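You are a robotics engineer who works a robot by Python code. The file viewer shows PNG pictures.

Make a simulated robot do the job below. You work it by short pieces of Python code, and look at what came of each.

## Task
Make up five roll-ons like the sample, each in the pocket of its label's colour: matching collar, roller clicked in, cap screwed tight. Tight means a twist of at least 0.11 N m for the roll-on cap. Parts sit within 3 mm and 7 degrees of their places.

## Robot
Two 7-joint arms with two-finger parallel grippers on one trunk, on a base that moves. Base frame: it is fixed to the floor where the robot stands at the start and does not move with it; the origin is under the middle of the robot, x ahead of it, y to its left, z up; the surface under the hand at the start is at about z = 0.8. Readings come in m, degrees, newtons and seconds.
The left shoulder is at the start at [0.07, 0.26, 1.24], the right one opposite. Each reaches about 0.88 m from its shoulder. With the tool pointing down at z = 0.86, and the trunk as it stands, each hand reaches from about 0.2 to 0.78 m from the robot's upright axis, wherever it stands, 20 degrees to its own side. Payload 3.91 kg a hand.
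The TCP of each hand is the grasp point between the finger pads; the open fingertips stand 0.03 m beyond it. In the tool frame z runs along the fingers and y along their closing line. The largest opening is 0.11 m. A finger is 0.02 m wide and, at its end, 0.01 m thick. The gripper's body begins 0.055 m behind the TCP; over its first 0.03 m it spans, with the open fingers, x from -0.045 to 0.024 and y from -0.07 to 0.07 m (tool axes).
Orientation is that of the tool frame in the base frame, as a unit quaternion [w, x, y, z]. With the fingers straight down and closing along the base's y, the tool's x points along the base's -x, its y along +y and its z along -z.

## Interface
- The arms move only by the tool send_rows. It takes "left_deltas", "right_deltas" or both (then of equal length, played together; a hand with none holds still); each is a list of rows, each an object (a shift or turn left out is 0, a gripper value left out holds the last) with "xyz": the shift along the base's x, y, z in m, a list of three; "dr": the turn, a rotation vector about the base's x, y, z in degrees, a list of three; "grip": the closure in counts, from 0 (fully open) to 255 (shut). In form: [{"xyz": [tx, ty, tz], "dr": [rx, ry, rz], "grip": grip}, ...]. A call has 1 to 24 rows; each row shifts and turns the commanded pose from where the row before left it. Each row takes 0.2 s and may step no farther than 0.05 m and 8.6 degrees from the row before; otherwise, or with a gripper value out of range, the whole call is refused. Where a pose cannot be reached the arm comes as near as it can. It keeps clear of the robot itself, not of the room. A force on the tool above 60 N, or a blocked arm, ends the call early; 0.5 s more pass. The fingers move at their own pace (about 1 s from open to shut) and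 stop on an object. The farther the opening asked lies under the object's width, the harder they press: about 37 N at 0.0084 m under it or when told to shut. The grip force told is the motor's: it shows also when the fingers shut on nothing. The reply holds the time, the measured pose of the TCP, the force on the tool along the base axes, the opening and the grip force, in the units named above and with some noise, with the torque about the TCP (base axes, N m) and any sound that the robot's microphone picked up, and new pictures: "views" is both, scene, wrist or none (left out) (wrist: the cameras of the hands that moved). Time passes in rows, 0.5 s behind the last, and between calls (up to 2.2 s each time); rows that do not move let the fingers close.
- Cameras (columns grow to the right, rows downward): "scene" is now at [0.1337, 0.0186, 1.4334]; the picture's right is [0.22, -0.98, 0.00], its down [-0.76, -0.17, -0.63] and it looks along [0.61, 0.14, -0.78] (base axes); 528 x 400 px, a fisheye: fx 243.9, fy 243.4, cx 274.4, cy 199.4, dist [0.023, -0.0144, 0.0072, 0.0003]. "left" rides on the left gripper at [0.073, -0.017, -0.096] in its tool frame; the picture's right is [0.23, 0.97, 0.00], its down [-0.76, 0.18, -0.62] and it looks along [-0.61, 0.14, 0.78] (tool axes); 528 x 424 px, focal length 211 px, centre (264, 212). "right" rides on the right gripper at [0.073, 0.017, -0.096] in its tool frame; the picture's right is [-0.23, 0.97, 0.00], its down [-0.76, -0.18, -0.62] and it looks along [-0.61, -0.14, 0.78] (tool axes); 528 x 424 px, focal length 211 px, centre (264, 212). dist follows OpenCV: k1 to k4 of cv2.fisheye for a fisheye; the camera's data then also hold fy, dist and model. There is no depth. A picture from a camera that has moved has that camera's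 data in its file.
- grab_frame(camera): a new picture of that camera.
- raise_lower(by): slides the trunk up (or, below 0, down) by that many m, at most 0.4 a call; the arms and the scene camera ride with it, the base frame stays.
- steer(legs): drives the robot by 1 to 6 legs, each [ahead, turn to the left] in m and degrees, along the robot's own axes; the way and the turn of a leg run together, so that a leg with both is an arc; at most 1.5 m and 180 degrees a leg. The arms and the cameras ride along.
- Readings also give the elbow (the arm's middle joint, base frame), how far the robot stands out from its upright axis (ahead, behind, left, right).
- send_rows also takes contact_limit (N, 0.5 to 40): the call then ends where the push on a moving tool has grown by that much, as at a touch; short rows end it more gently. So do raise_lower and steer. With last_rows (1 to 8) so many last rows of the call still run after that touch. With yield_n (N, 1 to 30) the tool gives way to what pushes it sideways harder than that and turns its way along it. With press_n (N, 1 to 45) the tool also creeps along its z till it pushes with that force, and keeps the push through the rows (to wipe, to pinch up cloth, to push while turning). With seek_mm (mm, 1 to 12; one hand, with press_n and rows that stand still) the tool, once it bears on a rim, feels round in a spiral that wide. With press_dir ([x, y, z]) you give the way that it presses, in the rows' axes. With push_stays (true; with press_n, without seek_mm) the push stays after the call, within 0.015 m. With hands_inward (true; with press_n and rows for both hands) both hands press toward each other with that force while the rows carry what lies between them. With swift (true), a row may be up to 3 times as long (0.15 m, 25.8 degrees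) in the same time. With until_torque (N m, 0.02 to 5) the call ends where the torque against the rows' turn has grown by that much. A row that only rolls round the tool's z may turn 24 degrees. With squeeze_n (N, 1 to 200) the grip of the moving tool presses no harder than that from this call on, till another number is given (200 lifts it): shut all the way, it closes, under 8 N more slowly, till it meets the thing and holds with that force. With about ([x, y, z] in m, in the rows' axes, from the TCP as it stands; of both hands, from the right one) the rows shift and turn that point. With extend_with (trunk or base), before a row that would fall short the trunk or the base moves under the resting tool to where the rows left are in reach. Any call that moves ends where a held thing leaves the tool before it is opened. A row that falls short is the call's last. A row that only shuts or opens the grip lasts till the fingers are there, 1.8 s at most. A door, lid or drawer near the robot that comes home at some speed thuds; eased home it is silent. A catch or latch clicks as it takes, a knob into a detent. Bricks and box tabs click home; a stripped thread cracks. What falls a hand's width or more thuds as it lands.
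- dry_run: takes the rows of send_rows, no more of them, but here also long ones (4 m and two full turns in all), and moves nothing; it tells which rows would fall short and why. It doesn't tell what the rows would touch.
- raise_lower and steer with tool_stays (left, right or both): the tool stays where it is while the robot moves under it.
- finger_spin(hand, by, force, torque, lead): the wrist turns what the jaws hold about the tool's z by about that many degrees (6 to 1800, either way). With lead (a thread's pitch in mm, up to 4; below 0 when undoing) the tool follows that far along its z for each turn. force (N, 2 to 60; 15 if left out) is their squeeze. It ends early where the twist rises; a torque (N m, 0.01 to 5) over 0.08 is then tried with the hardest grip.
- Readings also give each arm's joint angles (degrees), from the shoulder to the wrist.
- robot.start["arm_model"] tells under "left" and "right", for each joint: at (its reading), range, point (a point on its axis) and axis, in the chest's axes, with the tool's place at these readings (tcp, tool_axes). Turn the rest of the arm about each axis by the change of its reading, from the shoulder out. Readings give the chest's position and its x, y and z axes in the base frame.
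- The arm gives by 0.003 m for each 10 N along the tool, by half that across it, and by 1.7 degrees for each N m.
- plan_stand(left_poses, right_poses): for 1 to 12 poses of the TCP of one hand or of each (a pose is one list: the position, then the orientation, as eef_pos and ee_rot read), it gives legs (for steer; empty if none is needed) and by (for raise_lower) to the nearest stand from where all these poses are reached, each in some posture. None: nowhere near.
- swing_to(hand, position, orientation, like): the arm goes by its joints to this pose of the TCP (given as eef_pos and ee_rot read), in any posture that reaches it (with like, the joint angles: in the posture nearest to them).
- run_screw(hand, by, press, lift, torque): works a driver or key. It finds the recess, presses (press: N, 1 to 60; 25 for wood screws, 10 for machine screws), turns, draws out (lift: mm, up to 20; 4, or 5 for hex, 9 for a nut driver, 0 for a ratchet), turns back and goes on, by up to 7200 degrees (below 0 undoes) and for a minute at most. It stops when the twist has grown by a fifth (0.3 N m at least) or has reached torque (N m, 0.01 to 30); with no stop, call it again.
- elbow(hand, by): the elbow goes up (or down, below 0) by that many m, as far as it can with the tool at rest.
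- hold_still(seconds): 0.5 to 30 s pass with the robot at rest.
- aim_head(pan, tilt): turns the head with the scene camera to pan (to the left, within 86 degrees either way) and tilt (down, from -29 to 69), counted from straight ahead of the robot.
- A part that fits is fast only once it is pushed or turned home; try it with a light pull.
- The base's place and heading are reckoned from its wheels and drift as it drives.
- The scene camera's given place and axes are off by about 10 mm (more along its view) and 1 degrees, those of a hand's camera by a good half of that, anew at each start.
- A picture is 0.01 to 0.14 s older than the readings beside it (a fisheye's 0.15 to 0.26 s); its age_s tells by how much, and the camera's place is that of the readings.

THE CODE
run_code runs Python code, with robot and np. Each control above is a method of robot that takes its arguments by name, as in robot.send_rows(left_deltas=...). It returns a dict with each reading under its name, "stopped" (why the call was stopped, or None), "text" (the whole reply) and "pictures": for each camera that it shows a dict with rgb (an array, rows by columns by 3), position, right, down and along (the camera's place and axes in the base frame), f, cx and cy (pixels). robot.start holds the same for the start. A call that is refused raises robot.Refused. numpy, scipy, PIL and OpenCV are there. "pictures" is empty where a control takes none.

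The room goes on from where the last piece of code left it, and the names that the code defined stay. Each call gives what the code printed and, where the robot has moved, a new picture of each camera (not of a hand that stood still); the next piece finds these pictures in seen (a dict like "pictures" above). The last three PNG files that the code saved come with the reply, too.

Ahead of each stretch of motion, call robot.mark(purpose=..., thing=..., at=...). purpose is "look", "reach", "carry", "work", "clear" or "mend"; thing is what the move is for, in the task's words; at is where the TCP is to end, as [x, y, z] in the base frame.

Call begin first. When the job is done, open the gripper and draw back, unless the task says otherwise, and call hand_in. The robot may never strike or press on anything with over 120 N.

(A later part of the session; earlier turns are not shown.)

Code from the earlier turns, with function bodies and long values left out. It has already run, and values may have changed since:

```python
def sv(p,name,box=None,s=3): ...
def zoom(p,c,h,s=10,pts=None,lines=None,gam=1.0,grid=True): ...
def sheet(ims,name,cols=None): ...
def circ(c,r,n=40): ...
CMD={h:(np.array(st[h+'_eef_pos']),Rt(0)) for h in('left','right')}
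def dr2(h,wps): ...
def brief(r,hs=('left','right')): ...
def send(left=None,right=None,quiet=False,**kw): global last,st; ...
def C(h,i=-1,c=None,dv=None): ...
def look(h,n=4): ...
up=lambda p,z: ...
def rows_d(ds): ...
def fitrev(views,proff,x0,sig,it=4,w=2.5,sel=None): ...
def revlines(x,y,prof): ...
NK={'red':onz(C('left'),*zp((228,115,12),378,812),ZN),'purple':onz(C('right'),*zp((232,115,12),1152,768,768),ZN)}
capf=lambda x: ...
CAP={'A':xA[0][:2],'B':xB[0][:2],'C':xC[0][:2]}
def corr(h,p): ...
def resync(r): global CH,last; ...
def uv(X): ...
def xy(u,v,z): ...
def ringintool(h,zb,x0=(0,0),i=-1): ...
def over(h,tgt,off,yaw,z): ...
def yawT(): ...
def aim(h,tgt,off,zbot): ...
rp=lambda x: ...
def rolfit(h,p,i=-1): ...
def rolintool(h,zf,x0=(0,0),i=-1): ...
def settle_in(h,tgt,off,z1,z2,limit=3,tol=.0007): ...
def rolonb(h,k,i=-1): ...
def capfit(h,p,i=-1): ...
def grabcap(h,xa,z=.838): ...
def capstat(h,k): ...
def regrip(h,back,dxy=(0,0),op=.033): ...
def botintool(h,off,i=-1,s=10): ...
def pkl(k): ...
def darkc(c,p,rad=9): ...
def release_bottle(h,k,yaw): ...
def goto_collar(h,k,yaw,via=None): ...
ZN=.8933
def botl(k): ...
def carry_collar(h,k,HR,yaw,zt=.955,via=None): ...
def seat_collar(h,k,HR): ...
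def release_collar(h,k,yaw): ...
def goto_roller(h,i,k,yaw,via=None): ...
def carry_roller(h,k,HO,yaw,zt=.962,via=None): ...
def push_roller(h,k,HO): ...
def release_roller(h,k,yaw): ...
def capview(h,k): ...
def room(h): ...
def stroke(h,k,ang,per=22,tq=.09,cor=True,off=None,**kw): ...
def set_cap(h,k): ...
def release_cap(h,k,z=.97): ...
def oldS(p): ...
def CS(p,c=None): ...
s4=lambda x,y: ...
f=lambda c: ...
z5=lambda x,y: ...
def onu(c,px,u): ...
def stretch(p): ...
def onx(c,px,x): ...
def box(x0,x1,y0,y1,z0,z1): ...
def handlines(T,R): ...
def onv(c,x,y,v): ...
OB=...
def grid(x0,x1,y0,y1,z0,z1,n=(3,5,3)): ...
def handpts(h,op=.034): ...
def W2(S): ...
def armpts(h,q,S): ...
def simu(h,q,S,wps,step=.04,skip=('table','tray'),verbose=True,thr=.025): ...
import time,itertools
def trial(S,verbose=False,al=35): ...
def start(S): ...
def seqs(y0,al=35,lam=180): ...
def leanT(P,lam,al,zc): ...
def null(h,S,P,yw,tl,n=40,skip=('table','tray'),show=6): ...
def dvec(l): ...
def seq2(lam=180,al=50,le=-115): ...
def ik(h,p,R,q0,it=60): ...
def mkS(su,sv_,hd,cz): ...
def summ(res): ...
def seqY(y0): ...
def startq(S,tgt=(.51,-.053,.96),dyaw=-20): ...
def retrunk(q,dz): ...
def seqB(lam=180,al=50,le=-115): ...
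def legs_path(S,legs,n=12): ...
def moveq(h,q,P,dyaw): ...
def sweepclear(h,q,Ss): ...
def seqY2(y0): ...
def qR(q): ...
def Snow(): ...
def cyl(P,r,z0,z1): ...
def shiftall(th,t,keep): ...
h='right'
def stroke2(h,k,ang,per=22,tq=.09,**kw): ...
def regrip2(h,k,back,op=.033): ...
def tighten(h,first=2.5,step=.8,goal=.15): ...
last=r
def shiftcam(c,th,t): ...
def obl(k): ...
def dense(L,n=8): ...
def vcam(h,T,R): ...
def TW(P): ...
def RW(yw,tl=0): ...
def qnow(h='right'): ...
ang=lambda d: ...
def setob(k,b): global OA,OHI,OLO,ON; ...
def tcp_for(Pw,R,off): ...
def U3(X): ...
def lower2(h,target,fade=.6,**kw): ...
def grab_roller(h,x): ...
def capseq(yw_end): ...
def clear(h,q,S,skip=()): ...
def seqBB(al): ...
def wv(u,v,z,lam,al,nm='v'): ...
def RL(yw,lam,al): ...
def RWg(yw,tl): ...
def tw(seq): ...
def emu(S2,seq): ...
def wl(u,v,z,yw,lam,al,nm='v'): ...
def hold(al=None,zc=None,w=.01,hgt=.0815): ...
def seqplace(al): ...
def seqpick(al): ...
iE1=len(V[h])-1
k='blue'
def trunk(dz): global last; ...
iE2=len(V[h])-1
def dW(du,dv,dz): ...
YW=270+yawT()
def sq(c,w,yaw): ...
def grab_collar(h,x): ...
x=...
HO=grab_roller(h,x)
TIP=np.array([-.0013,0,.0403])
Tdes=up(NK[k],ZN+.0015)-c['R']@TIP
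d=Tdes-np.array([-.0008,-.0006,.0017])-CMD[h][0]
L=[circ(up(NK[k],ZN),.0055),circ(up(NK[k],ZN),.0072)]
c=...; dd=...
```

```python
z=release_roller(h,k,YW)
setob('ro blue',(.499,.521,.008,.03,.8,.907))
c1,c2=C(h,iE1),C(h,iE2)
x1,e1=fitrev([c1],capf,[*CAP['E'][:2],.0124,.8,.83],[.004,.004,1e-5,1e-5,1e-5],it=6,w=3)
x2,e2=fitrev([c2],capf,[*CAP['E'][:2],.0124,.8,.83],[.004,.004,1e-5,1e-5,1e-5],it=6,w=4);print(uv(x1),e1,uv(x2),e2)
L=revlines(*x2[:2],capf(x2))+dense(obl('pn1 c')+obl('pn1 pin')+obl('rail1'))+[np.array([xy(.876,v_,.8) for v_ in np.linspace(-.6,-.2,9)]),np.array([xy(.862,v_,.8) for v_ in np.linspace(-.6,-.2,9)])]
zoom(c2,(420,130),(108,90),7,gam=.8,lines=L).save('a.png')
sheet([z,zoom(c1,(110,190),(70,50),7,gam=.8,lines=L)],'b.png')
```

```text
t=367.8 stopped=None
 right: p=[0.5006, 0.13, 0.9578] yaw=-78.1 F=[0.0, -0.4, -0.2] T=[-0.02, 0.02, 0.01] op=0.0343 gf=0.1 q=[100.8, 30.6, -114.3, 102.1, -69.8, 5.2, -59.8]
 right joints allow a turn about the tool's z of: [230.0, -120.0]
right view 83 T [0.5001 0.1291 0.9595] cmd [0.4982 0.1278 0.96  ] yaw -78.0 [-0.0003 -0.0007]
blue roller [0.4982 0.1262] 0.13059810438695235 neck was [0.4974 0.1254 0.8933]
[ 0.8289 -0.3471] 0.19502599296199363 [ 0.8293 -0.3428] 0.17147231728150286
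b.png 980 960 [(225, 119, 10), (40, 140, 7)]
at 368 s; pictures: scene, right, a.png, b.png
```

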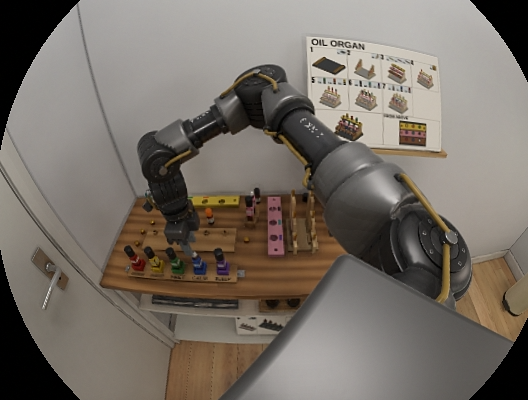

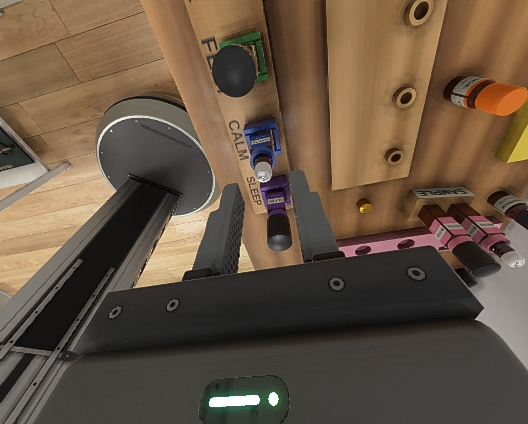

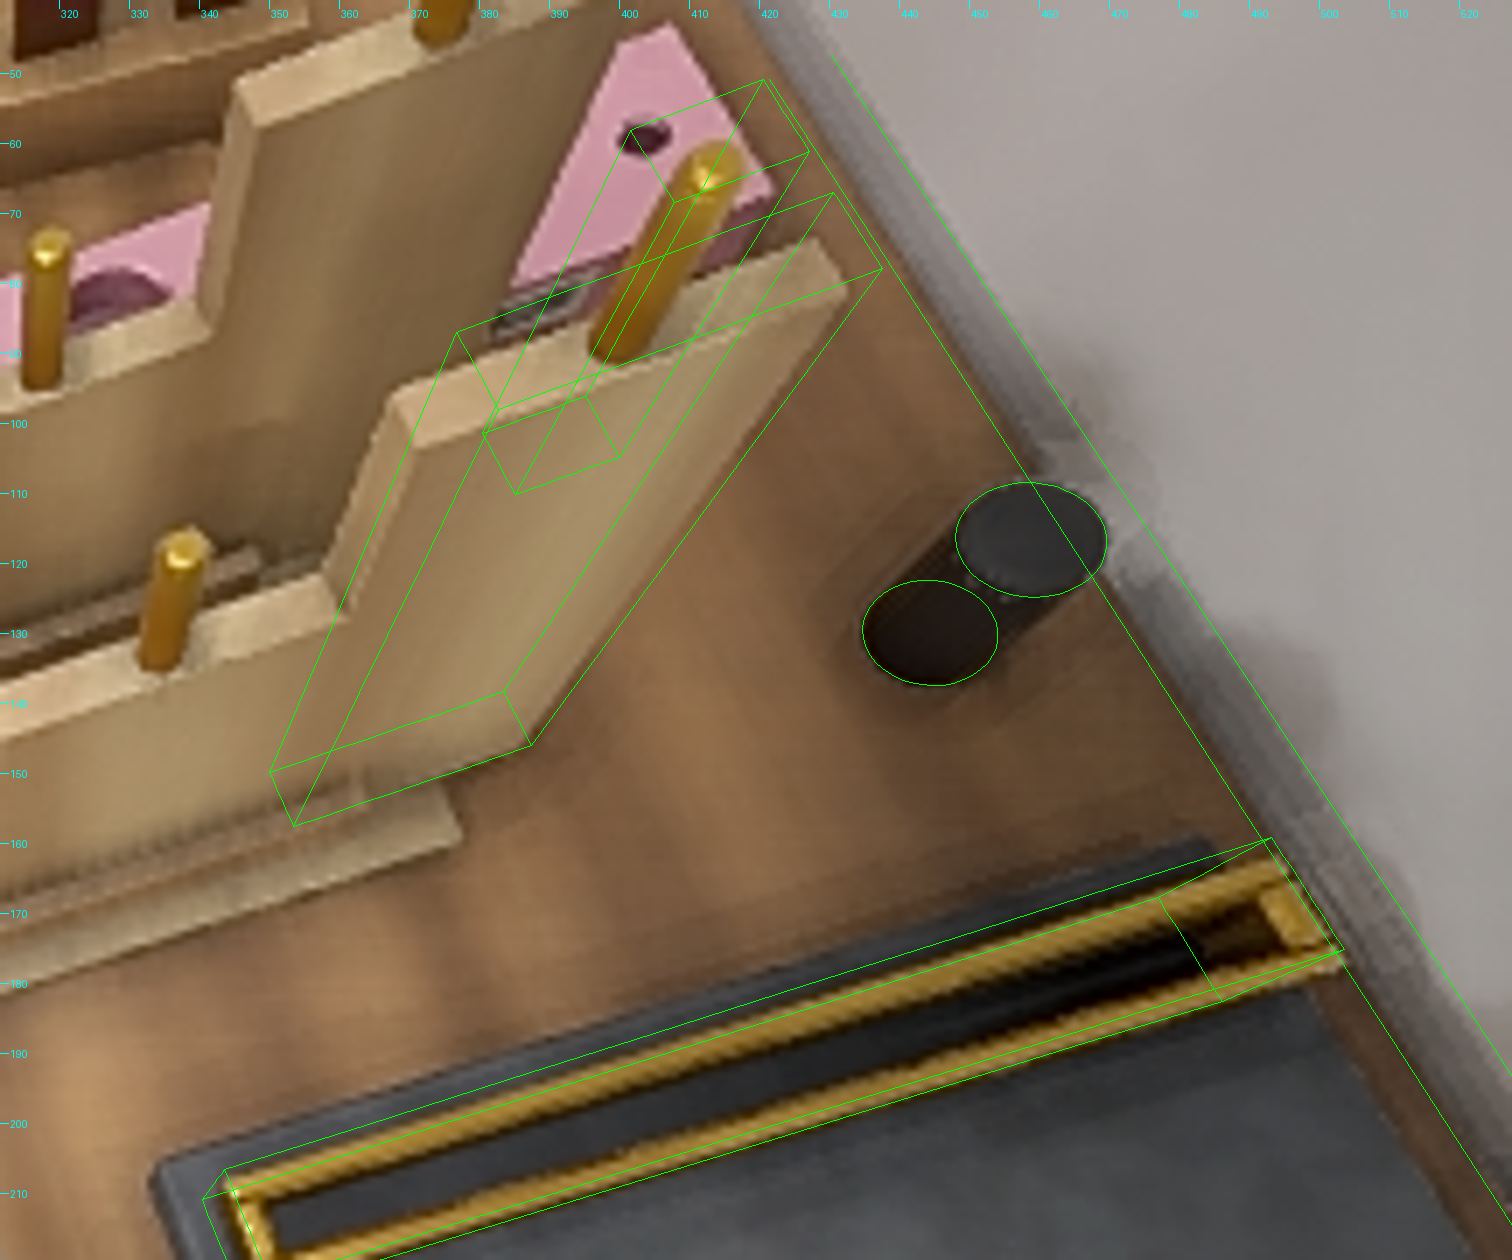

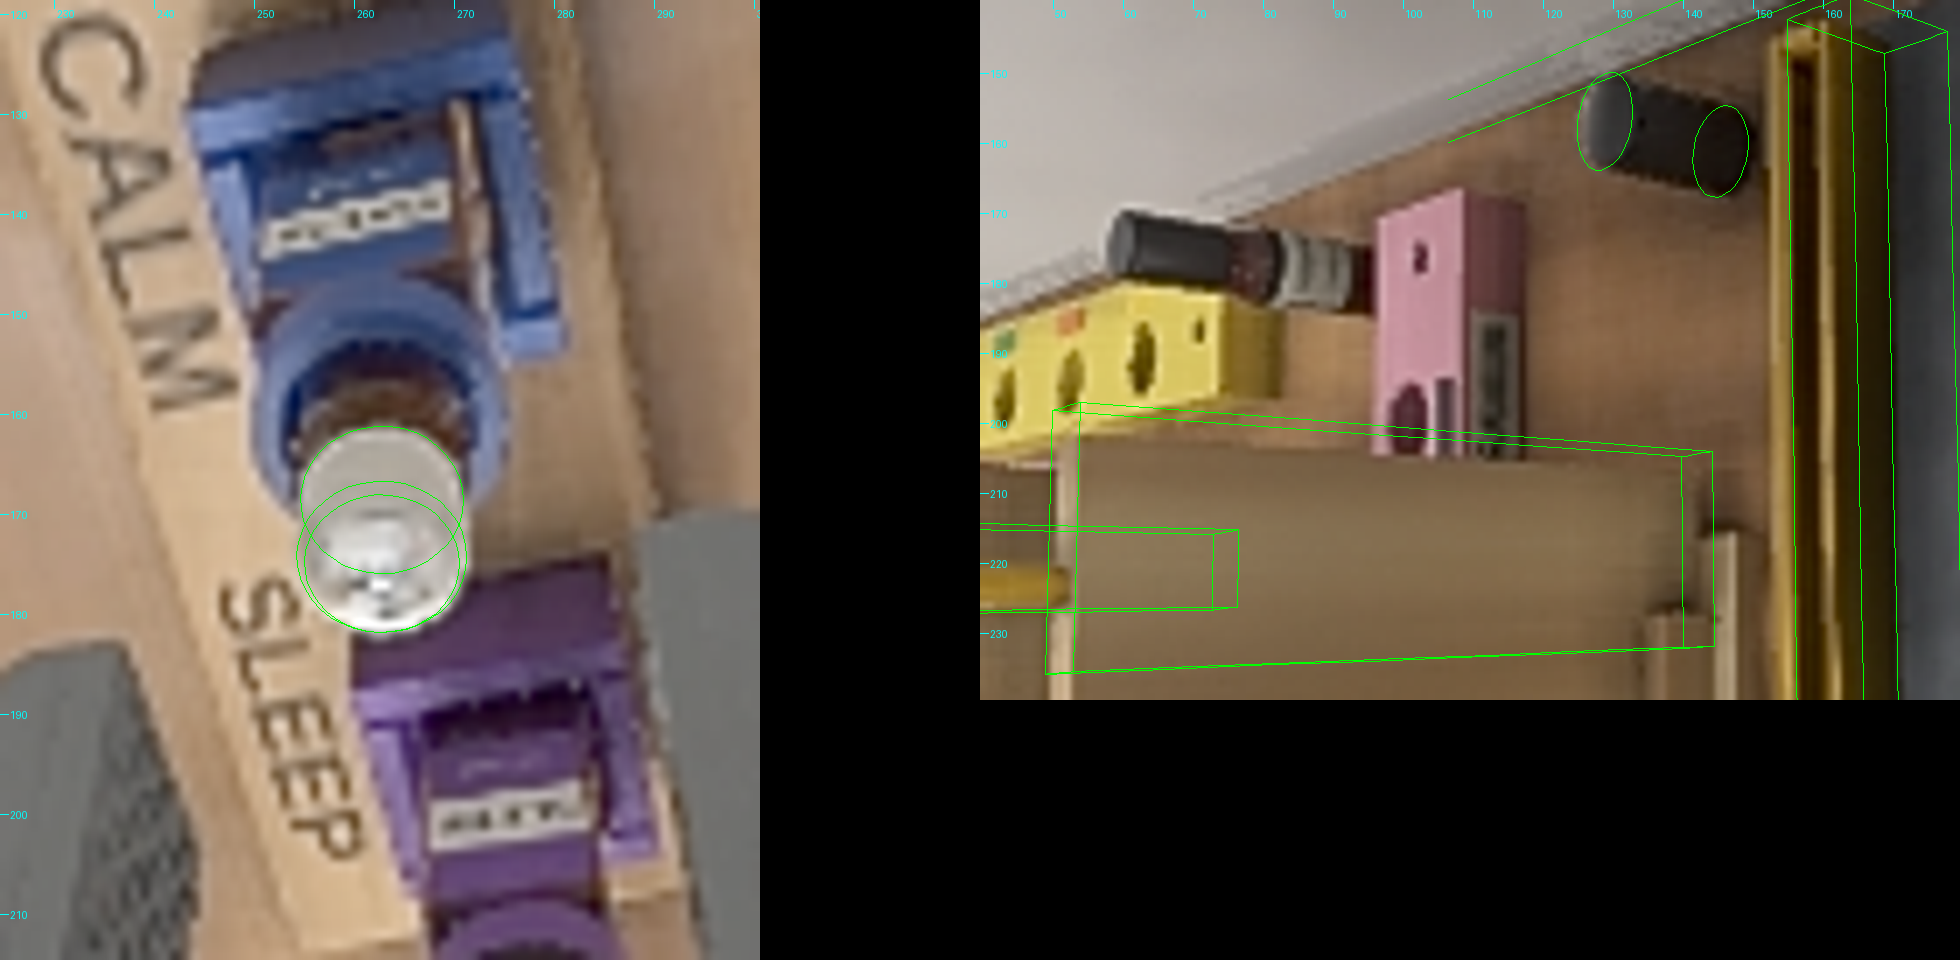

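```python
EE=np.array([.829,-.344]);S=Snow();print(S);NB=uv(NK[k])
setob('pn1 b',(.628,.69,-.338,-.324,.8,.887));setob('pn1 c',(.686,.747,-.338,-.324,.8,.925));setob('pn1 a',(.567,.63,-.338,-.324,.8,.85))
setob('pn1 pa',(.588,.6,-.337,-.325,.8,.878));setob('pn1 pb',(.648,.66,-.337,-.325,.8,.915))
def seqE(ale,le,zc=.812):
    E=leanT(EE,le,ale,zc);d=dvec(le)
    go=[wl(.56,-.10,.975,268,275,14),wl(.55,-.36,.96,262,268,38),wl(.56,-.57,.915,le+12,le+12,ale),('epre',E+[-.085,-.075,.04],le,-ale),('epre',E+d*.03+[0,0,.028],le,-ale),('E',E,le,-ale)]
    back=[('elift',E+d*.005+[0,0,.02],le,-ale),('eout',E+[-.05,-.07,.04],le,-ale),wv(.58,-.58,.9,le+8,ale),wv(.545,-.5,.95,268,ale),wv(.55,-.27,.985,280,ale)]
    return go,back
out=[]
for hd,cz,ale,le in itertools.product((S[2],38,28),(S[3],1.19),(48,55),(228,238)):
    S2=(S[0],S[1],hd,cz);go,back=seqE(ale,le);hold();q,res=simu(h,qnow(),S2,go+back,verbose=False)
    w={}
    for r_ in res[2:]:
        for k_,x_ in r_[2].items():
            if k_ not in w or x_[0]<w[k_][0]: w[k_]=(x_[0],x_[1],r_[0])
    t_=dr2(h,emu(S2,go+back))
    print('hd %.0f cz %.2f al %d lam %d'%(hd,cz,ale,le),len(res),res[min(5,len(res)-1)][1].round().astype(int) if res else '',' '.join('%s:%d(%s,%s)'%(k_,x_[0]*1e3,x_[1],x_[2]) for k_,x_ in sorted(w.items(),key=lambda a:a[1][0])[:4]),'|',t_[:75].replace('right hand would fall short','short'))
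```

```text
(-0.005441142785237857, -0.22278490981146112, 49.69757782701642, 1.2532)
hd 50 cz 1.25 al 48 lam 228 5 [ 154  124 -145   81  -47   -4 -129] shelf:13(J5,epre) rail1:20(hand,epre) pn1 c:20(hand,epre) pn1 b:22(hand,v) | every row is in reach
hd 50 cz 1.25 al 48 lam 238 11 [  76   80 -146   68   29   17  -81] shelf:-18(fore,elift) poster:0(fore,elift) pn1 c:16(hand,E) rail1:16(hand,E) | every row is in reach
hd 50 cz 1.25 al 55 lam 228 10 [ 166  132 -146   71  -47   -2 -143] rail1:6(hand,E) pn1 c:8(hand,E) pn1 pb:17(hand,v) wall:19(hand,E) | short: row 11 (row 11: joint 1, 3 at its end (1 is at
hd 50 cz 1.25 al 55 lam 238 5 [ 158  124 -146   69  -51   12 -144] pn1 b:20(hand,v) rail1:20(hand,epre) pn1 pb:25(hand,v) shelf:26(J5,epre) | short: row 6, 11 (row 6: joint 1, 3 at its end (1 is 
hd 50 cz 1.19 al 48 lam 228 11 [ 161  122 -145   81  -52   -7 -127] pn1 c:8(hand,E) shelf:10(J5,eout) rail1:16(hand,E) wall:17(hand,E) | every row is in reach
hd 50 cz 1.19 al 48 lam 238 11 [ 105   93 -146   79   -2   19  -99] shelf:-1(J5,eout) pn1 c:16(hand,E) rail1:16(hand,E) wall:17(hand,E) | every row is in reach
hd 50 cz 1.19 al 55 lam 228 11 [ 155  123 -145   82  -42   -1 -127] rail1:6(hand,E) pn1 c:8(hand,E) pn1 pb:17(hand,v) wall:19(hand,E) | every row is in reach
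hd 50 cz 1.19 al 55 lam 238 11 [ 162  122 -145   71  -54    8 -140] rail1:6(hand,E) wall:18(hand,E) plate:20(hand,E) pn1 c:20(hand,E) | every row is in reach
hd 38 cz 1.25 al 48 lam 228 11 [  77   68 -133   72   12    6  -82] shelf:-3(fore,elift) pn1 c:8(hand,E) poster:12(fore,elift) rail1:16(hand,E) | every row is in reach
hd 38 cz 1.25 al 48 lam 238 11 [  74   67 -130   64   14   19  -87] shelf:-10(fore,elift) poster:7(fore,elift) pn1 c:16(hand,E) rail1:16(hand,E) | every row is in reach
hd 38 cz 1.25 al 55 lam 228 11 [  74   67 -137   70   27    4  -79] rail1:6(hand,E) pn1 c:8(hand,E) pn1 pb:17(hand,v) shelf:17(fore,elift) | every row is in reach
hd 38 cz 1.25 al 55 lam 238 11 [  69   66 -134   61   30   19  -81] rail1:6(hand,E) shelf:13(fore,elift) wall:18(hand,E) plate:20(hand,E) | every row is in reach
hd 38 cz 1.19 al 48 lam 228 11 [  93   74 -137   81    2    5  -85] shelf:5(fore,elift) pn1 c:8(hand,E) rail1:16(hand,E) wall:17(hand,E) | every row is in reach
hd 38 cz 1.19 al 48 lam 238 11 [  90   73 -135   74    3   18  -91] shelf:-2(fore,elift) poster:16(fore,elift) pn1 c:16(hand,E) rail1:16(hand,E) | every row is in reach
hd 38 cz 1.19 al 55 lam 228 11 [  92   73 -145   80   18    4  -82] rail1:6(hand,E) pn1 c:8(hand,E) pn1 pb:17(hand,v) wall:19(hand,E) | every row is in reach
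hd 38 cz 1.19 al 55 lam 238 11 [  88   72 -142   72   20   18  -86] rail1:6(hand,E) wall:18(hand,E) shelf:18(fore,elift) plate:20(hand,E) | every row is in reach
hd 28 cz 1.25 al 48 lam 228 11 [  71   55 -113   64   -2    9  -90] pn1 c:8(hand,E) shelf:11(fore,elift) rail1:16(hand,E) wall:17(hand,E) | every row is in reach
hd 28 cz 1.25 al 48 lam 238 11 [  70   53 -112   56   -3   23  -97] shelf:2(fore,elift) pn1 c:16(hand,E) rail1:16(hand,E) wall:17(hand,E) | every row is in reach
hd 28 cz 1.25 al 55 lam 228 11 [  66   56 -113   63    9    9  -90] rail1:6(hand,E) pn1 c:8(hand,E) pn1 pb:17(hand,v) wall:19(hand,E) | every row is in reach
hd 28 cz 1.25 al 55 lam 238 11 [  65   54 -111   54    9   25  -95] rail1:6(hand,E) wall:18(hand,E) plate:20(hand,E) pn1 c:20(hand,E) | every row is in reach
hd 28 cz 1.19 al 48 lam 228 11 [  80   60 -113   73   -9    7  -90] pn1 c:8(hand,E) shelf:11(J5,eout) rail1:16(hand,E) wall:17(hand,E) | every row is in reach
hd 28 cz 1.19 al 48 lam 238 11 [  79   59 -112   65  -10   20  -98] shelf:2(J5,eout) pn1 c:16(hand,E) rail1:16(hand,E) wall:17(hand,E) | every row is in reach
hd 28 cz 1.19 al 55 lam 228 11 [  76   62 -115   74    2    6  -90] rail1:6(hand,E) pn1 c:8(hand,E) pn1 pb:17(hand,v) wall:19(hand,E) | every row is in reach
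hd 28 cz 1.19 al 55 lam 238 11 [  75   60 -113   65    1   21  -96] rail1:6(hand,E) wall:18(hand,E) plate:20(hand,E) pn1 c:20(hand,E) | every row is in reach
at 368 s; pictures: scene
```

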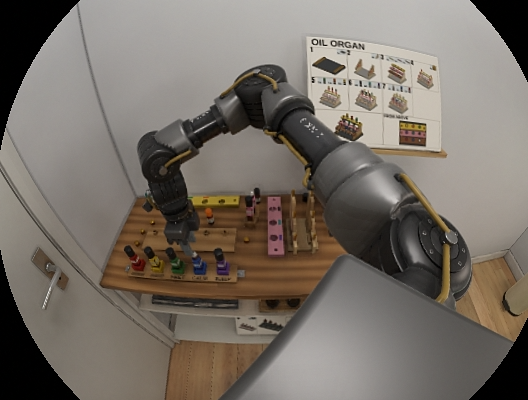

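```python
ale,le,zce=53,238,.8145
def seqE():
    E=leanT(EE,le,ale,zce);d=dvec(le)
    go=[('v',(.545,-.30,.955),252,-25),('v',(.575,-.41,.915),250,-55),('v',(.66,-.435,.885),244,-68),('v',(.755,-.415,.875),le,-68),('epre',E+d*.022+[0,0,.024],le,-ale-7),('E',E,le,-ale)]
    back=[('elift',E+d*.004+[0,0,.018],le,-ale-5),('eout',(.785,-.39,.876),le,-68),('v',(.66,-.435,.888),244,-68),('v',(.57,-.41,.92),255,-58),('v',(.53,-.28,.965),270,-ale),('v',(.545,-.06,.975),290,-ale)]
    N=leanT(NB,310,ale,.8895+zce-.8)
    put=[('v',N+[.003,-.003,.04],308,-ale),('n',N+[0,0,.022],310,-ale),('n',N,310,-ale),('t',leanT(NB,235,ale,.8895+zce-.8),235,-ale),('vert',(*NB,.925),300,0),('vert',(*NB,.925),345,0)]
    return go,back,put
go,back,put=seqE()
for hd,cz in((27,S[3]),(22,S[3]),(27,1.2)):
    print('=====',hd,cz);S2=(S[0],S[1],hd,cz);hold();q,_=simu(h,qnow(),S2,go,thr=.035);hold(ale,zce,.0124,.03)
    if q is not None: q,_=simu(h,q,S2,back+put[:4],thr=.035)
    hold()
    if q is not None: q,_=simu(h,q,S2,put[4:],thr=.0)
    print(dr2(h,emu(S2,go+back+put)))
Ss=[(S[0],S[1],a_,S[3]) for a_ in np.linspace(S[2],22,15)]
print(sweepclear('left',qnow('left'),Ss));print(sweepclear('right',qnow(),Ss))
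```

```text
===== 27 1.2532
v         [  97   65 -113  126  -50  -13  -80] elb [ 0.49 -0.63  1.26] 
v         [  76   88 -120  113    1    9 -117] elb [ 0.38 -0.74  1.23] pn1 pa:31(hand)
v         [  64   77 -123   88   32   22 -105] elb [ 0.42 -0.7   1.19] 
v         [  63   66 -118   70   32   21  -93] elb [ 0.46 -0.65  1.16] rail1:28(hand)
epre      [  69   57 -119   59   19   23  -90] elb [ 0.5  -0.6   1.16] rail1:27(hand) wall:28(hand) pn1 c:33(hand)
E         [  70   51 -122   54   12   24  -89] elb [ 0.51 -0.56  1.15] rail1:11(hand) wall:17(hand) pn1 c:19(hand) plate:25(hand) shelf:33(fore)
elift     [  69   54 -120   56   17   24  -89] elb [ 0.51 -0.58  1.15] rail1:17(hand) wall:18(hand) pn1 c:21(hand) plate:31(hand)
eout      [  63   61 -116   63   30   23  -91] elb [ 0.48 -0.62  1.15] rail1:26(hand) pn1 c:29(hand) plate:34(hand)
v         [  65   77 -123   89   32   22 -105] elb [ 0.42 -0.7   1.19] rail1:19(hand) pn1 c:22(hand) plate:31(hand)
v         [  79   88 -124  111    2   17 -120] elb [ 0.38 -0.74  1.23] rail1:34(hand)
v         [  88   75 -118  121  -15    6 -115] elb [ 0.45 -0.69  1.23] pn1 pa:20(hand)
v         [  89   39 -113   97  -17   17 -109] elb [ 0.55 -0.47  1.23] shelf:18(J5) ro purple:20(hand) poster:31(J5)
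v         [  89   24 -115   80  -20   36 -117] elb [ 0.55 -0.38  1.24] ro purple:21(hand) ro blue:22(hand) shelf:28(J5)
n         [  88   22 -116   77  -19   38 -120] elb [ 0.55 -0.37  1.22] ro blue:7(hand) ro purple:34(hand)
n         [  85   22 -117   75  -18   38 -121] elb [ 0.55 -0.36  1.21] ro blue:1(hand) ro purple:18(hand) ro green:33(hand)
t         [  74   24 -103  112  -25  -59  -67] elb [ 0.54 -0.38  1.15] ro blue:0(hand) ro purple:14(hand) ro green:34(hand)
vert      [  94   -4 -113   68  -69   12 -110] elb [ 0.49 -0.21  1.26] 
vert      [  98   -5 -122   71  -61   18 -150] elb [ 0.48 -0.2   1.29] 
every row is in reach
===== 22 1.2532
v         [  96   57 -112  122  -49  -11  -80] elb [ 0.48 -0.63  1.27] 
v         [  74   81 -115  110   -3    9 -116] elb [ 0.37 -0.75  1.22] pn1 pa:31(hand)
v         [  62   71 -113   87   24   23 -107] elb [ 0.4  -0.72  1.17] 
v         [  62   60 -109   67   23   24  -98] elb [ 0.44 -0.66  1.14] rail1:28(hand)
epre      [  67   50 -111   54   11   27  -95] elb [ 0.48 -0.6   1.14] rail1:27(hand) wall:28(hand) pn1 c:33(hand)
E         [  69   44 -114   47    5   27  -94] elb [ 0.5  -0.56  1.14] rail1:11(hand) wall:17(hand) pn1 c:19(hand) plate:25(hand)
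elift     [  68   46 -112   50    9   27  -94] elb [ 0.49 -0.58  1.14] rail1:17(hand) wall:18(hand) pn1 c:21(hand) plate:31(hand)
eout      [  62   54 -107   60   20   26  -96] elb [ 0.46 -0.63  1.13] rail1:26(hand) pn1 c:29(hand) plate:34(hand)
v         [  62   72 -114   87   23   23 -107] elb [ 0.4  -0.72  1.17] rail1:19(hand) pn1 c:22(hand) plate:31(hand)
v         [  76   81 -117  108   -1   16 -119] elb [ 0.37 -0.75  1.22] rail1:34(hand)
v         [  85   67 -113  118  -17    7 -113] elb [ 0.44 -0.69  1.23] pn1 pa:20(hand)
v         [  87   31 -109   91  -21   20 -110] elb [ 0.53 -0.47  1.22] ro purple:20(hand) shelf:21(J5) poster:34(J5)
v         [  88   17 -113   73  -23   40 -120] elb [ 0.53 -0.37  1.23] ro purple:21(hand) ro blue:22(hand) shelf:32(J5)
n         [  86   15 -114   70  -22   42 -122] elb [ 0.53 -0.36  1.22] ro blue:7(hand) ro purple:34(hand)
n         [  84   14 -115   68  -21   42 -123] elb [ 0.52 -0.36  1.2 ] ro blue:1(hand) ro purple:18(hand) ro green:33(hand)
t         [  72   19 -100  107  -26  -56  -71] elb [ 0.52 -0.39  1.14] ro blue:0(hand) ro purple:14(hand) ro green:34(hand)
vert      [  92  -12 -113   58  -71   14 -117] elb [ 0.46 -0.2   1.26] 
vert      [  96  -13 -122   61  -62   21 -155] elb [ 0.45 -0.2   1.28] 
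every row is in reach
===== 27 1.2
v         [ 105   65 -111  129  -57   -7  -74] elb [ 0.49 -0.64  1.24] pn0 a:28(hand)
v         [  88   93 -119  118  -12    9 -114] elb [ 0.35 -0.76  1.18] pn1 pa:31(hand)
v         [  78   83 -128   96   22   21 -106] elb [ 0.4  -0.72  1.17] 
v         [  76   71 -124   79   26   20  -94] elb [ 0.46 -0.67  1.15] rail1:28(hand)
epre      [  80   61 -125   68   15   21  -90] elb [ 0.5  -0.62  1.15] rail1:27(hand) wall:28(hand) pn1 c:33(hand)
E         [  81   56 -127   63    8   21  -89] elb [ 0.51 -0.59  1.14] rail1:11(hand) wall:17(hand) pn1 c:19(hand) plate:25(hand) shelf:33(fore)
elift     [  80   58 -125   66   12   21  -89] elb [ 0.51 -0.6   1.14] rail1:17(hand) wall:18(hand) pn1 c:21(hand) plate:31(hand)
eout      [  75   66 -122   73   25   20  -92] elb [ 0.48 -0.64  1.14] rail1:26(hand) pn1 c:29(hand) plate:34(hand)
v         [  80   83 -128   97   22   21 -106] elb [ 0.4  -0.73  1.17] rail1:19(hand) pn1 c:22(hand) plate:31(hand)
v         [  91   94 -123  116  -11   16 -118] elb [ 0.35 -0.76  1.18] rail1:34(hand)
v         [  97   78 -116  125  -23    7 -108] elb [ 0.44 -0.7   1.2 ] pn1 pa:20(hand)
v         [  95   40 -112  100  -20   18 -104] elb [ 0.55 -0.48  1.21] shelf:19(J5) ro purple:20(hand) poster:32(J5)
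v         [  95   26 -114   84  -21   37 -113] elb [ 0.55 -0.39  1.22] ro purple:21(hand) ro blue:22(hand) shelf:28(J5)
n         [  93   24 -115   82  -21   39 -116] elb [ 0.55 -0.38  1.21] ro blue:7(hand) ro purple:34(hand)
n         [  91   24 -116   80  -20   38 -117] elb [ 0.55 -0.37  1.19] ro blue:1(hand) ro purple:18(hand) ro green:33(hand)
t         [  86   21 -106  116  -41  -56  -45] elb [ 0.55 -0.36  1.17] ro blue:0(hand) ro purple:14(hand) ro green:34(hand)
vert      [ 103   -4 -119   73  -65   20 -104] elb [ 0.48 -0.21  1.27] 
vert      [ 107   -6 -127   76  -56   25 -144] elb [ 0.47 -0.2   1.29] 
every row is in reach
[('handle', 43, 'hand', [-0.01, -0.22, 27.94, 1.25]), ('lwall', 65, 'J5', [-0.01, -0.22, 45.74, 1.25]), ('table', 271, 'hand', [-0.01, -0.22, 22.0, 1.25]), ('ro red', 282, 'hand', [-0.01, -0.22, 22.0, 1.25])]
[('ro purple', 17, 'hand', [-0.01, -0.22, 43.76, 1.25]), ('ro blue', 23, 'hand', [-0.01, -0.22, 47.72, 1.25]), ('pn0 b', 43, 'hand', [-0.01, -0.22, 22.0, 1.25]), ('ro green', 50, 'hand', [-0.01, -0.22, 49.7, 1.25])]
at 368 s; pictures: scene
```

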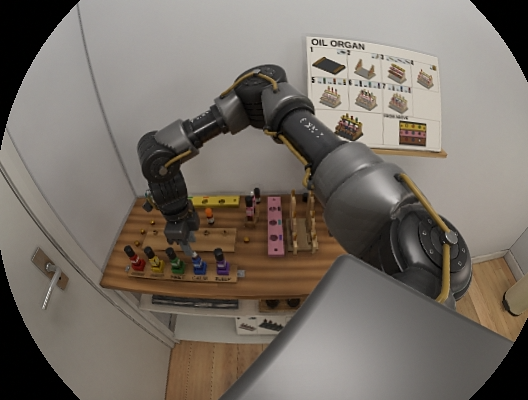

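```python
import inspect
print(Snow(),qnow(),CMD[h][0],U3(CMD[h][0]),EE,NB,ale,le,zce)
p=robot.grab_frame(camera='scene');p=p['pictures']['scene'] if 'pictures' in p else p
sv(p,'s.png',s=2)
print(OB)
```

```text
(-0.005441142785237857, -0.22278490981146112, 49.69757782701642, 1.2532) [ 100.8   30.6 -114.3  102.1  -69.8    5.2  -59.8] [0.4982 0.1278 0.96  ] [0.5115 0.02   0.96  ] [ 0.829 -0.344] [0.5112 0.0185] 53 238 0.8145
{'wall': (0.876, 2, -3, 3, 0, 3), 'lwall': (-2, 2, 0.396, 2, 0, 3), 'handle': (0.225, 0.37, 0.325, 0.4, 0.96, 1.06), 'shelf': (0.667, 0.876, -0.757, -0.273, 1.115, 1.135), 'brk1': (0.83, 0.876, -0.328, -0.302, 1.02, 1.12), 'brk1b': (0.72, 0.876, -0.328, -0.302, 1.085, 1.12), 'brk2': (0.83, 0.876, -0.728, -0.702, 1.02, 1.12), 'brk2b': (0.72, 0.876, -0.728, -0.702, 1.085, 1.12), 'table': (0.425, 0.862, -0.82, 0.385, 0.0, 0.8), 'plate': (0.637, 0.85, -0.681, -0.406, 0.8, 0.812), 'rail1': (0.648, 0.84, -0.434, -0.411, 0.8, 0.826), 'rail2': (0.645, 0.84, -0.677, -0.653, 0.8, 0.826), 'board': (0.465, 0.525, -0.69, -0.39, 0.8, 0.818), 'pink': (0.563, 0.831, -0.241, -0.19, 0.8, 0.818), 'sample': (0.725, 0.85, -0.16, -0.11, 0.8, 0.93), 'orange': (0.715, 0.745, 0.005, 0.035, 0.8, 0.865), 'tray': (0.587, 0.687, -0.08, 0.26, 0.8, 0.807), 'pn0 a': (0.567, 0.63, -0.28300000000000003, -0.271, 0.8, 0.877), 'pn0 b': (0.63, 0.696, -0.28300000000000003, -0.271, 0.8, 0.912), 'pn0 c': (0.696, 0.762, -0.28300000000000003, -0.271, 0.8, 0.946), 'pn1 a': (0.567, 0.63, -0.338, -0.324, 0.8, 0.85), 'pn1 b': (0.628, 0.69, -0.338, -0.324, 0.8, 0.887), 'pn1 c': (0.686, 0.747, -0.338, -0.324, 0.8, 0.925), 'dred': (np.float64(0.7447455409497495), np.float64(0.7667455409497496), np.float64(-0.7866125548057562), np.float64(-0.7646125548057562), 0.8, np.float64(0.865486502211466)), 'dyel':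 (0.663, 0.685, -0.784, -0.762, 0.8, 0.865), 'dwhite': (0.585, 0.607, -0.784, -0.762, 0.8, 0.865), 'dblue': (0.545, 0.5670000000000001, -0.732, -0.71, 0.8, 0.865), 'dgreen': (0.509, 0.531, -0.791, -0.769, 0.8, 0.862), 'dpur': (0.45899999999999996, 0.481, -0.741, -0.719, 0.8, 0.862), 'ro red': (0.498, 0.524, 0.22149999999999997, 0.2475, 0.8, 0.913), 'ro green': (0.498, 0.524, 0.078, 0.104, 0.8, 0.913), 'ro purple': (0.498, 0.524, -0.066, -0.04, 0.8, 0.913), 'ro yellow': (0.498, 0.524, 0.15, 0.176, 0.8, 0.913), 'pn1 pin': (0.708, 0.724, -0.337, -0.325, 0.9, 0.952), 'knob1': (0.71, 0.735, -0.745, -0.72, 0.8, 0.816), 'knob2': (0.64, 0.665, -0.725, -0.7, 0.8, 0.816), 'ro blue': (0.499, 0.521, 0.008, 0.03, 0.8, 0.907), 'pn1 pa': (0.588, 0.6, -0.337, -0.325, 0.8, 0.878), 'pn1 pb': (0.648, 0.66, -0.337, -0.325, 0.8, 0.915)}
at 368 s; pictures: s.png
```

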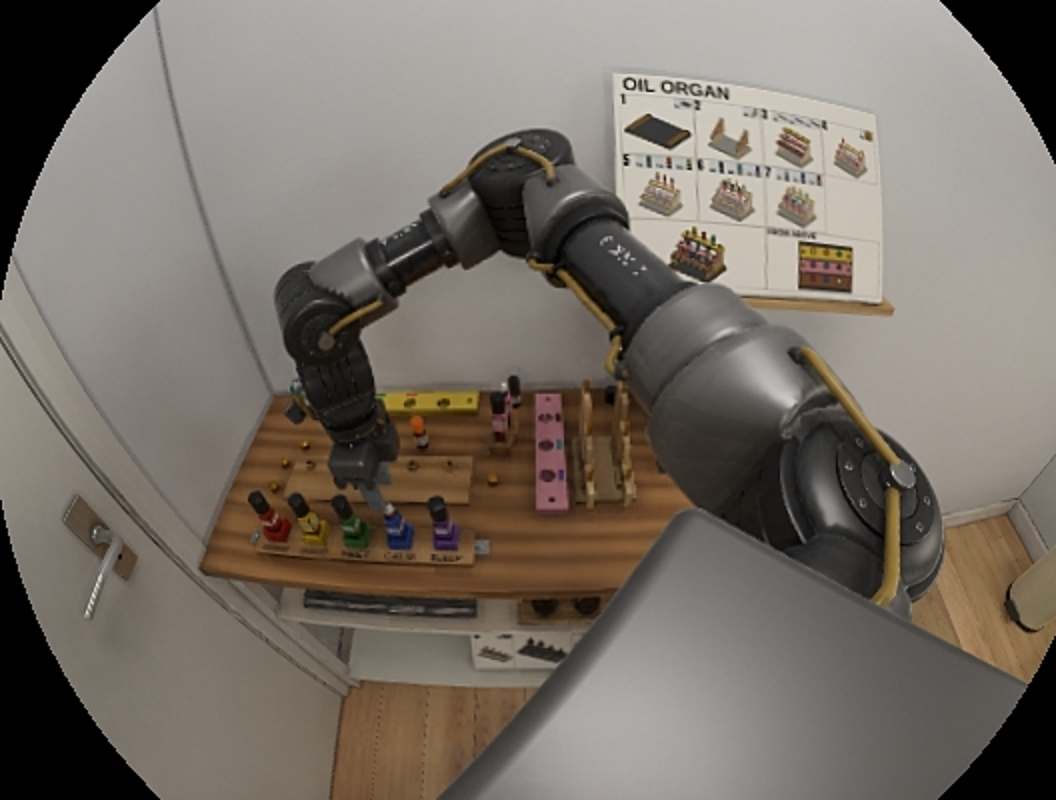

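```python
S=Snow();hold()
print(sweepclear(h,qnow(),[(S[0],S[1],S[2]-a,S[3]) for a in np.linspace(0,28,29)]))
print(sweepclear('left',qnow('left'),[(S[0],S[1],S[2]-a,S[3]) for a in np.linspace(0,28,29)]))
go,back,put=seqE()
for hd in (22,25,28):
    S2=(S[0],S[1],hd,S[3]);print('heading',hd);hold()
    q,res=simu(h,qnow(),S2,go,thr=.04)
print(last.keys())
print({k:v for k,v in last.items() if k not in('pictures','text')})
```

```text
[('ro purple', 17, 'hand', [-0.01, -0.22, 43.7, 1.25]), ('ro blue', 23, 'hand', [-0.01, -0.22, 48.7, 1.25]), ('pn0 b', 42, 'hand', [-0.01, -0.22, 21.7, 1.25]), ('ro green', 50, 'hand', [-0.01, -0.22, 49.7, 1.25])]
[('handle', 43, 'hand', [-0.01, -0.22, 27.7, 1.25]), ('lwall', 65, 'J5', [-0.01, -0.22, 45.7, 1.25]), ('table', 269, 'hand', [-0.01, -0.22, 21.7, 1.25]), ('ro red', 280, 'hand', [-0.01, -0.22, 21.7, 1.25])]
heading 22
v         [  96   57 -112  122  -49  -11  -80] elb [ 0.48 -0.63  1.27] 
v         [  74   81 -115  110   -3    9 -116] elb [ 0.37 -0.75  1.22] pn1 pa:31(hand)
v         [  62   71 -113   87   24   23 -107] elb [ 0.4  -0.72  1.17] rail1:38(hand)
v         [  62   60 -109   67   23   24  -98] elb [ 0.44 -0.66  1.14] rail1:28(hand) pn1 c:35(hand)
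epre      [  67   50 -111   54   11   27  -95] elb [ 0.48 -0.6   1.14] rail1:27(hand) wall:28(hand) pn1 c:33(hand) plate:38(hand)
E         [  69   44 -114   47    5   27  -94] elb [ 0.5  -0.56  1.14] rail1:11(hand) wall:17(hand) pn1 c:19(hand) plate:25(hand) pn1 pin:37(hand)
heading 25
v         [  96   61 -113  124  -49  -12  -80] elb [ 0.49 -0.63  1.26] 
v         [  75   85 -118  112   -1    9 -117] elb [ 0.38 -0.75  1.22] pn1 pa:31(hand)
v         [  63   75 -119   88   29   22 -106] elb [ 0.42 -0.71  1.18] rail1:38(hand)
v         [  62   64 -114   69   28   23  -95] elb [ 0.46 -0.65  1.15] rail1:28(hand) pn1 c:35(hand)
epre      [  68   54 -116   57   16   25  -92] elb [ 0.49 -0.6   1.15] rail1:27(hand) wall:28(hand) pn1 c:33(hand) plate:38(hand)
E         [  70   48 -118   51    9   25  -91] elb [ 0.51 -0.56  1.15] rail1:11(hand) wall:17(hand) pn1 c:19(hand) plate:25(hand) shelf:36(fore) pn1 pin:37(hand)
heading 28
v         [  97   66 -113  127  -50  -13  -80] elb [ 0.49 -0.63  1.26] 
v         [  77   89 -121  113    1    9 -117] elb [ 0.38 -0.74  1.23] pn1 pa:31(hand)
v         [  65   77 -125   89   34   22 -104] elb [ 0.43 -0.7   1.19] rail1:38(hand)
v         [  63   67 -120   70   34   21  -92] elb [ 0.47 -0.65  1.16] rail1:28(hand) pn1 c:35(hand)
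epre      [  69   58 -121   60   21   23  -89] elb [ 0.5  -0.6   1.16] rail1:27(hand) wall:28(hand) pn1 c:33(hand) plate:38(hand)
E         [  71   53 -124   55   14   23  -88] elb [ 0.52 -0.56  1.16] rail1:11(hand) wall:17(hand) pn1 c:19(hand) plate:25(hand) shelf:31(fore) pn1 pin:37(hand)
dict_keys(['stopped', 'text', 't', 'left_eef_pos', 'left_ee_rot', 'left_ft_force', 'left_torque', 'left_opening', 'left_grip_force', 'left_joint angles', 'left_elbow', 'right_eef_pos', 'right_ee_rot', 'right_ft_force', 'right_torque', 'right_opening', 'right_grip_force', 'right_joint angles', 'right_elbow', "right joints allow a turn about the tool's z of", 'trunk travel left (down, up)', 'robot x, y, heading', 'stands out', 'chest position', 'chest axes', 'head pan, tilt', 'pictures'])
{'stopped': None, 't': 367.8, 'left_eef_pos': [-0.0972, 0.2621, 1.0069], 'left_ee_rot': [0.0, 0.826, -0.564, -0.001], 'left_ft_force': [-0.5, 0.7, -0.2], 'left_torque': [-0.01, 0.0, 0.01], 'left_opening': 0.0399, 'left_grip_force': 0.0, 'left_joint angles': [117.0, -19.2, 122.4, 140.1, 56.2, 0.2, -154.0], 'left_elbow': [0.0921, 0.2189, 1.4042], 'right_eef_pos': [0.5006, 0.13, 0.9578], 'right_ee_rot': [0.0, 0.63, 0.777, -0.001], 'right_ft_force': [0.0, -0.4, -0.2], 'right_torque': [-0.02, 0.02, 0.01], 'right_opening': 0.0343, 'right_grip_force': 0.1, 'right_joint angles': [100.8, 30.6, -114.3, 102.1, -69.8, 5.2, -59.8], 'right_elbow': [0.6109, -0.0634, 1.3031], "right joints allow a turn about the tool's z of": [230.0, -120.0], 'trunk travel left (down, up)': [-0.762, 0.178], 'robot x, y, heading': [0.0416, -0.2202, 61.9], 'stands out': [0.615, 0.284, 0.405, 0.505], 'chest position': [0.0433, -0.2175, 1.2532], 'chest axes': [[0.4735, 0.8808, -0.0007], [-0.8808, 0.4735, 0.0002], [0.0005, 0.0005, 1.0]], 'head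 pan, tilt': [-52.0, 42.1]}
at 368 s; pictures: none, as the robot has not moved
```

```python
robot.mark(purpose='reach',thing='cap for the blue roll-on',at=[float(x) for x in TW(leanT(EE,le,ale,zce))])
r=robot.steer(legs=[[0,-26]]);resync(r);brief(r);print(Snow(),U3(CMD[h][0]));print(r['text'][:600])
look(h);c=C(h)
sv(c,'a.png',s=2)
```

```text
t=369.9 stopped=None
 left: p=[0.12, 0.2759, 1.0082] yaw=86.3 F=[0.3, 0.6, 0.1] T=[0.0, 0.0, 0.0] op=0.0399 gf=0.0 q=[117.0, -19.2, 122.4, 140.1, 56.3, 0.2, -154.1]
 right: p=[0.6042, -0.099, 0.9583] yaw=-103.2 F=[0.6, -0.9, 0.0] T=[-0.01, 0.01, -0.04] op=0.0343 gf=0.1 q=[100.7, 30.6, -114.3, 102.1, -69.8, 5.2, -59.7]
(-0.0054332912425421875, -0.22370683082395476, 24.55057692952214, 1.2532) [ 0.5677 -0.2239  0.959 ]
t: 369.9
left_eef_pos: [0.12, 0.2759, 1.0082]
left_ee_rot: [0.002, -0.684, 0.73, 0.001]
left_ft_force: [0.3, 0.6, 0.1]
left_torque: [0.0, 0.0, 0.0]
left_opening: 0.0399
left_grip_force: 0.0
left_joint angles: [117.0, -19.2, 122.4, 140.1, 56.3, 0.2, -154.1]
left_elbow: [0.2721, 0.1502, 1.4058]
right_eef_pos: [0.6042, -0.099, 0.9583]
right_ee_rot: [0.0, 0.784, 0.621, -0.001]
right_ft_force: [0.6, -0.9, 0.0]
right_torque: [-0.01, 0.01, -0.04]
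right_opening: 0.0343
right_grip_force: 0.1
right_joint angles: [100.7, 30.6, -114.3, 102.1, -69.8, 5.2, -59.7]
right_elbow: [0.624, -0.3176, 1.3046]
trunk 
right view 84 T [ 0.6037 -0.0989  0.9588] cmd [ 0.6041 -0.099   0.959 ] yaw -103.3 [-0.0013 -0.0008]
at 370 s; pictures: scene, right, left, a.png
```

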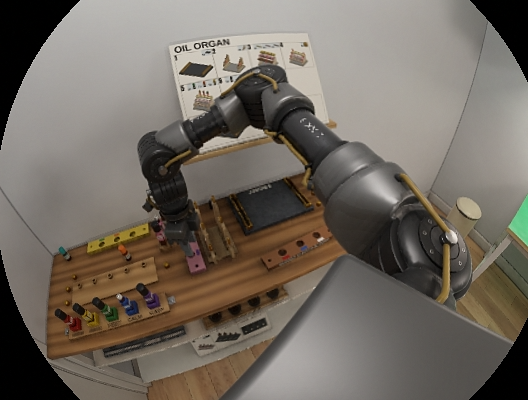

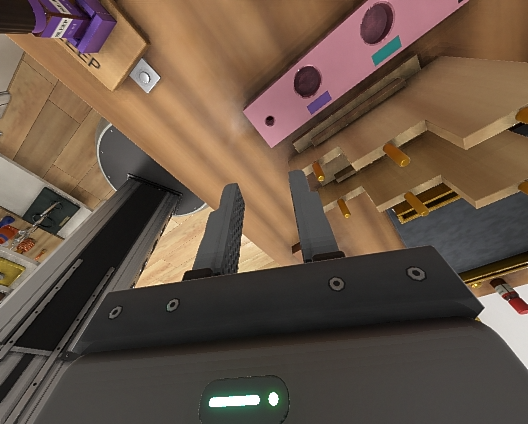

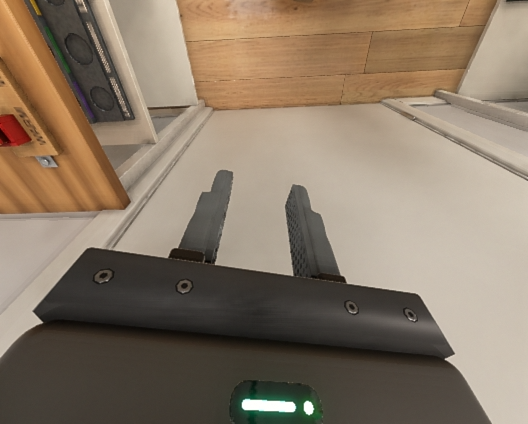

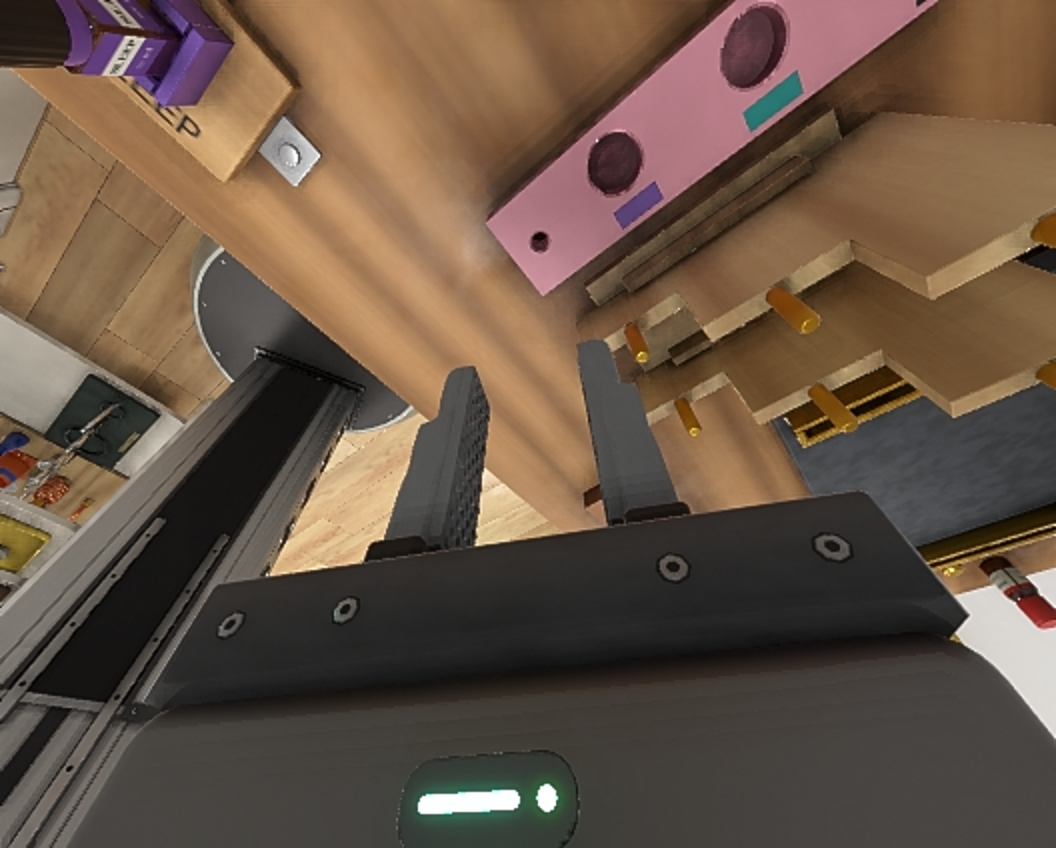

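```python
def boxl(b):
    u0,u1,v0,v1,z0,z1=b
    L=[[xy(u0,v0,z),xy(u1,v0,z),xy(u1,v1,z),xy(u0,v1,z),xy(u0,v0,z)] for z in(z0,z1)]
    L+=[[xy(u,v,z0),xy(u,v,z1)] for u in(u0,u1) for v in(v0,v1)]
    out=[]
    for l in L:
        l=np.array(l);out.append(np.vstack([np.linspace(a,b_,8) for a,b_ in zip(l[:-1],l[1:])]))
    return out
c=C(h)
ls=sum([boxl(OB[n]) for n in('pink','pn1 a','pn1 b','pn1 c','pn0 a','pn0 b','pn0 c','rail1')],[])+pkl('purple')
zoom(c,(264,130),(264,130),3,lines=ls,gam=.8).save('a.png')
go,back,put=seqE();hold()
q,res=simu(h,qnow(),Snow(),go,thr=.04)
print(dr2(h,tw(go)))
```

```text
v         [  96   61 -113  124  -49  -12  -80] elb [ 0.49 -0.63  1.26] 
v         [  75   84 -117  112   -1    9 -116] elb [ 0.38 -0.75  1.22] pn1 pa:31(hand)
v         [  63   74 -118   88   28   22 -106] elb [ 0.41 -0.71  1.18] rail1:38(hand)
v         [  62   63 -113   69   27   23  -95] elb [ 0.45 -0.66  1.15] rail1:28(hand) pn1 c:35(hand)
epre      [  68   54 -115   57   15   25  -93] elb [ 0.49 -0.6   1.15] rail1:27(hand) wall:28(hand) pn1 c:33(hand) plate:38(hand)
E         [  70   48 -117   51    8   25  -92] elb [ 0.5  -0.56  1.14] rail1:11(hand) wall:17(hand) pn1 c:19(hand) plate:25(hand) shelf:36(fore) pn1 pin:37(hand)
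every row is in reach
at 370 s; pictures: scene, a.png
```

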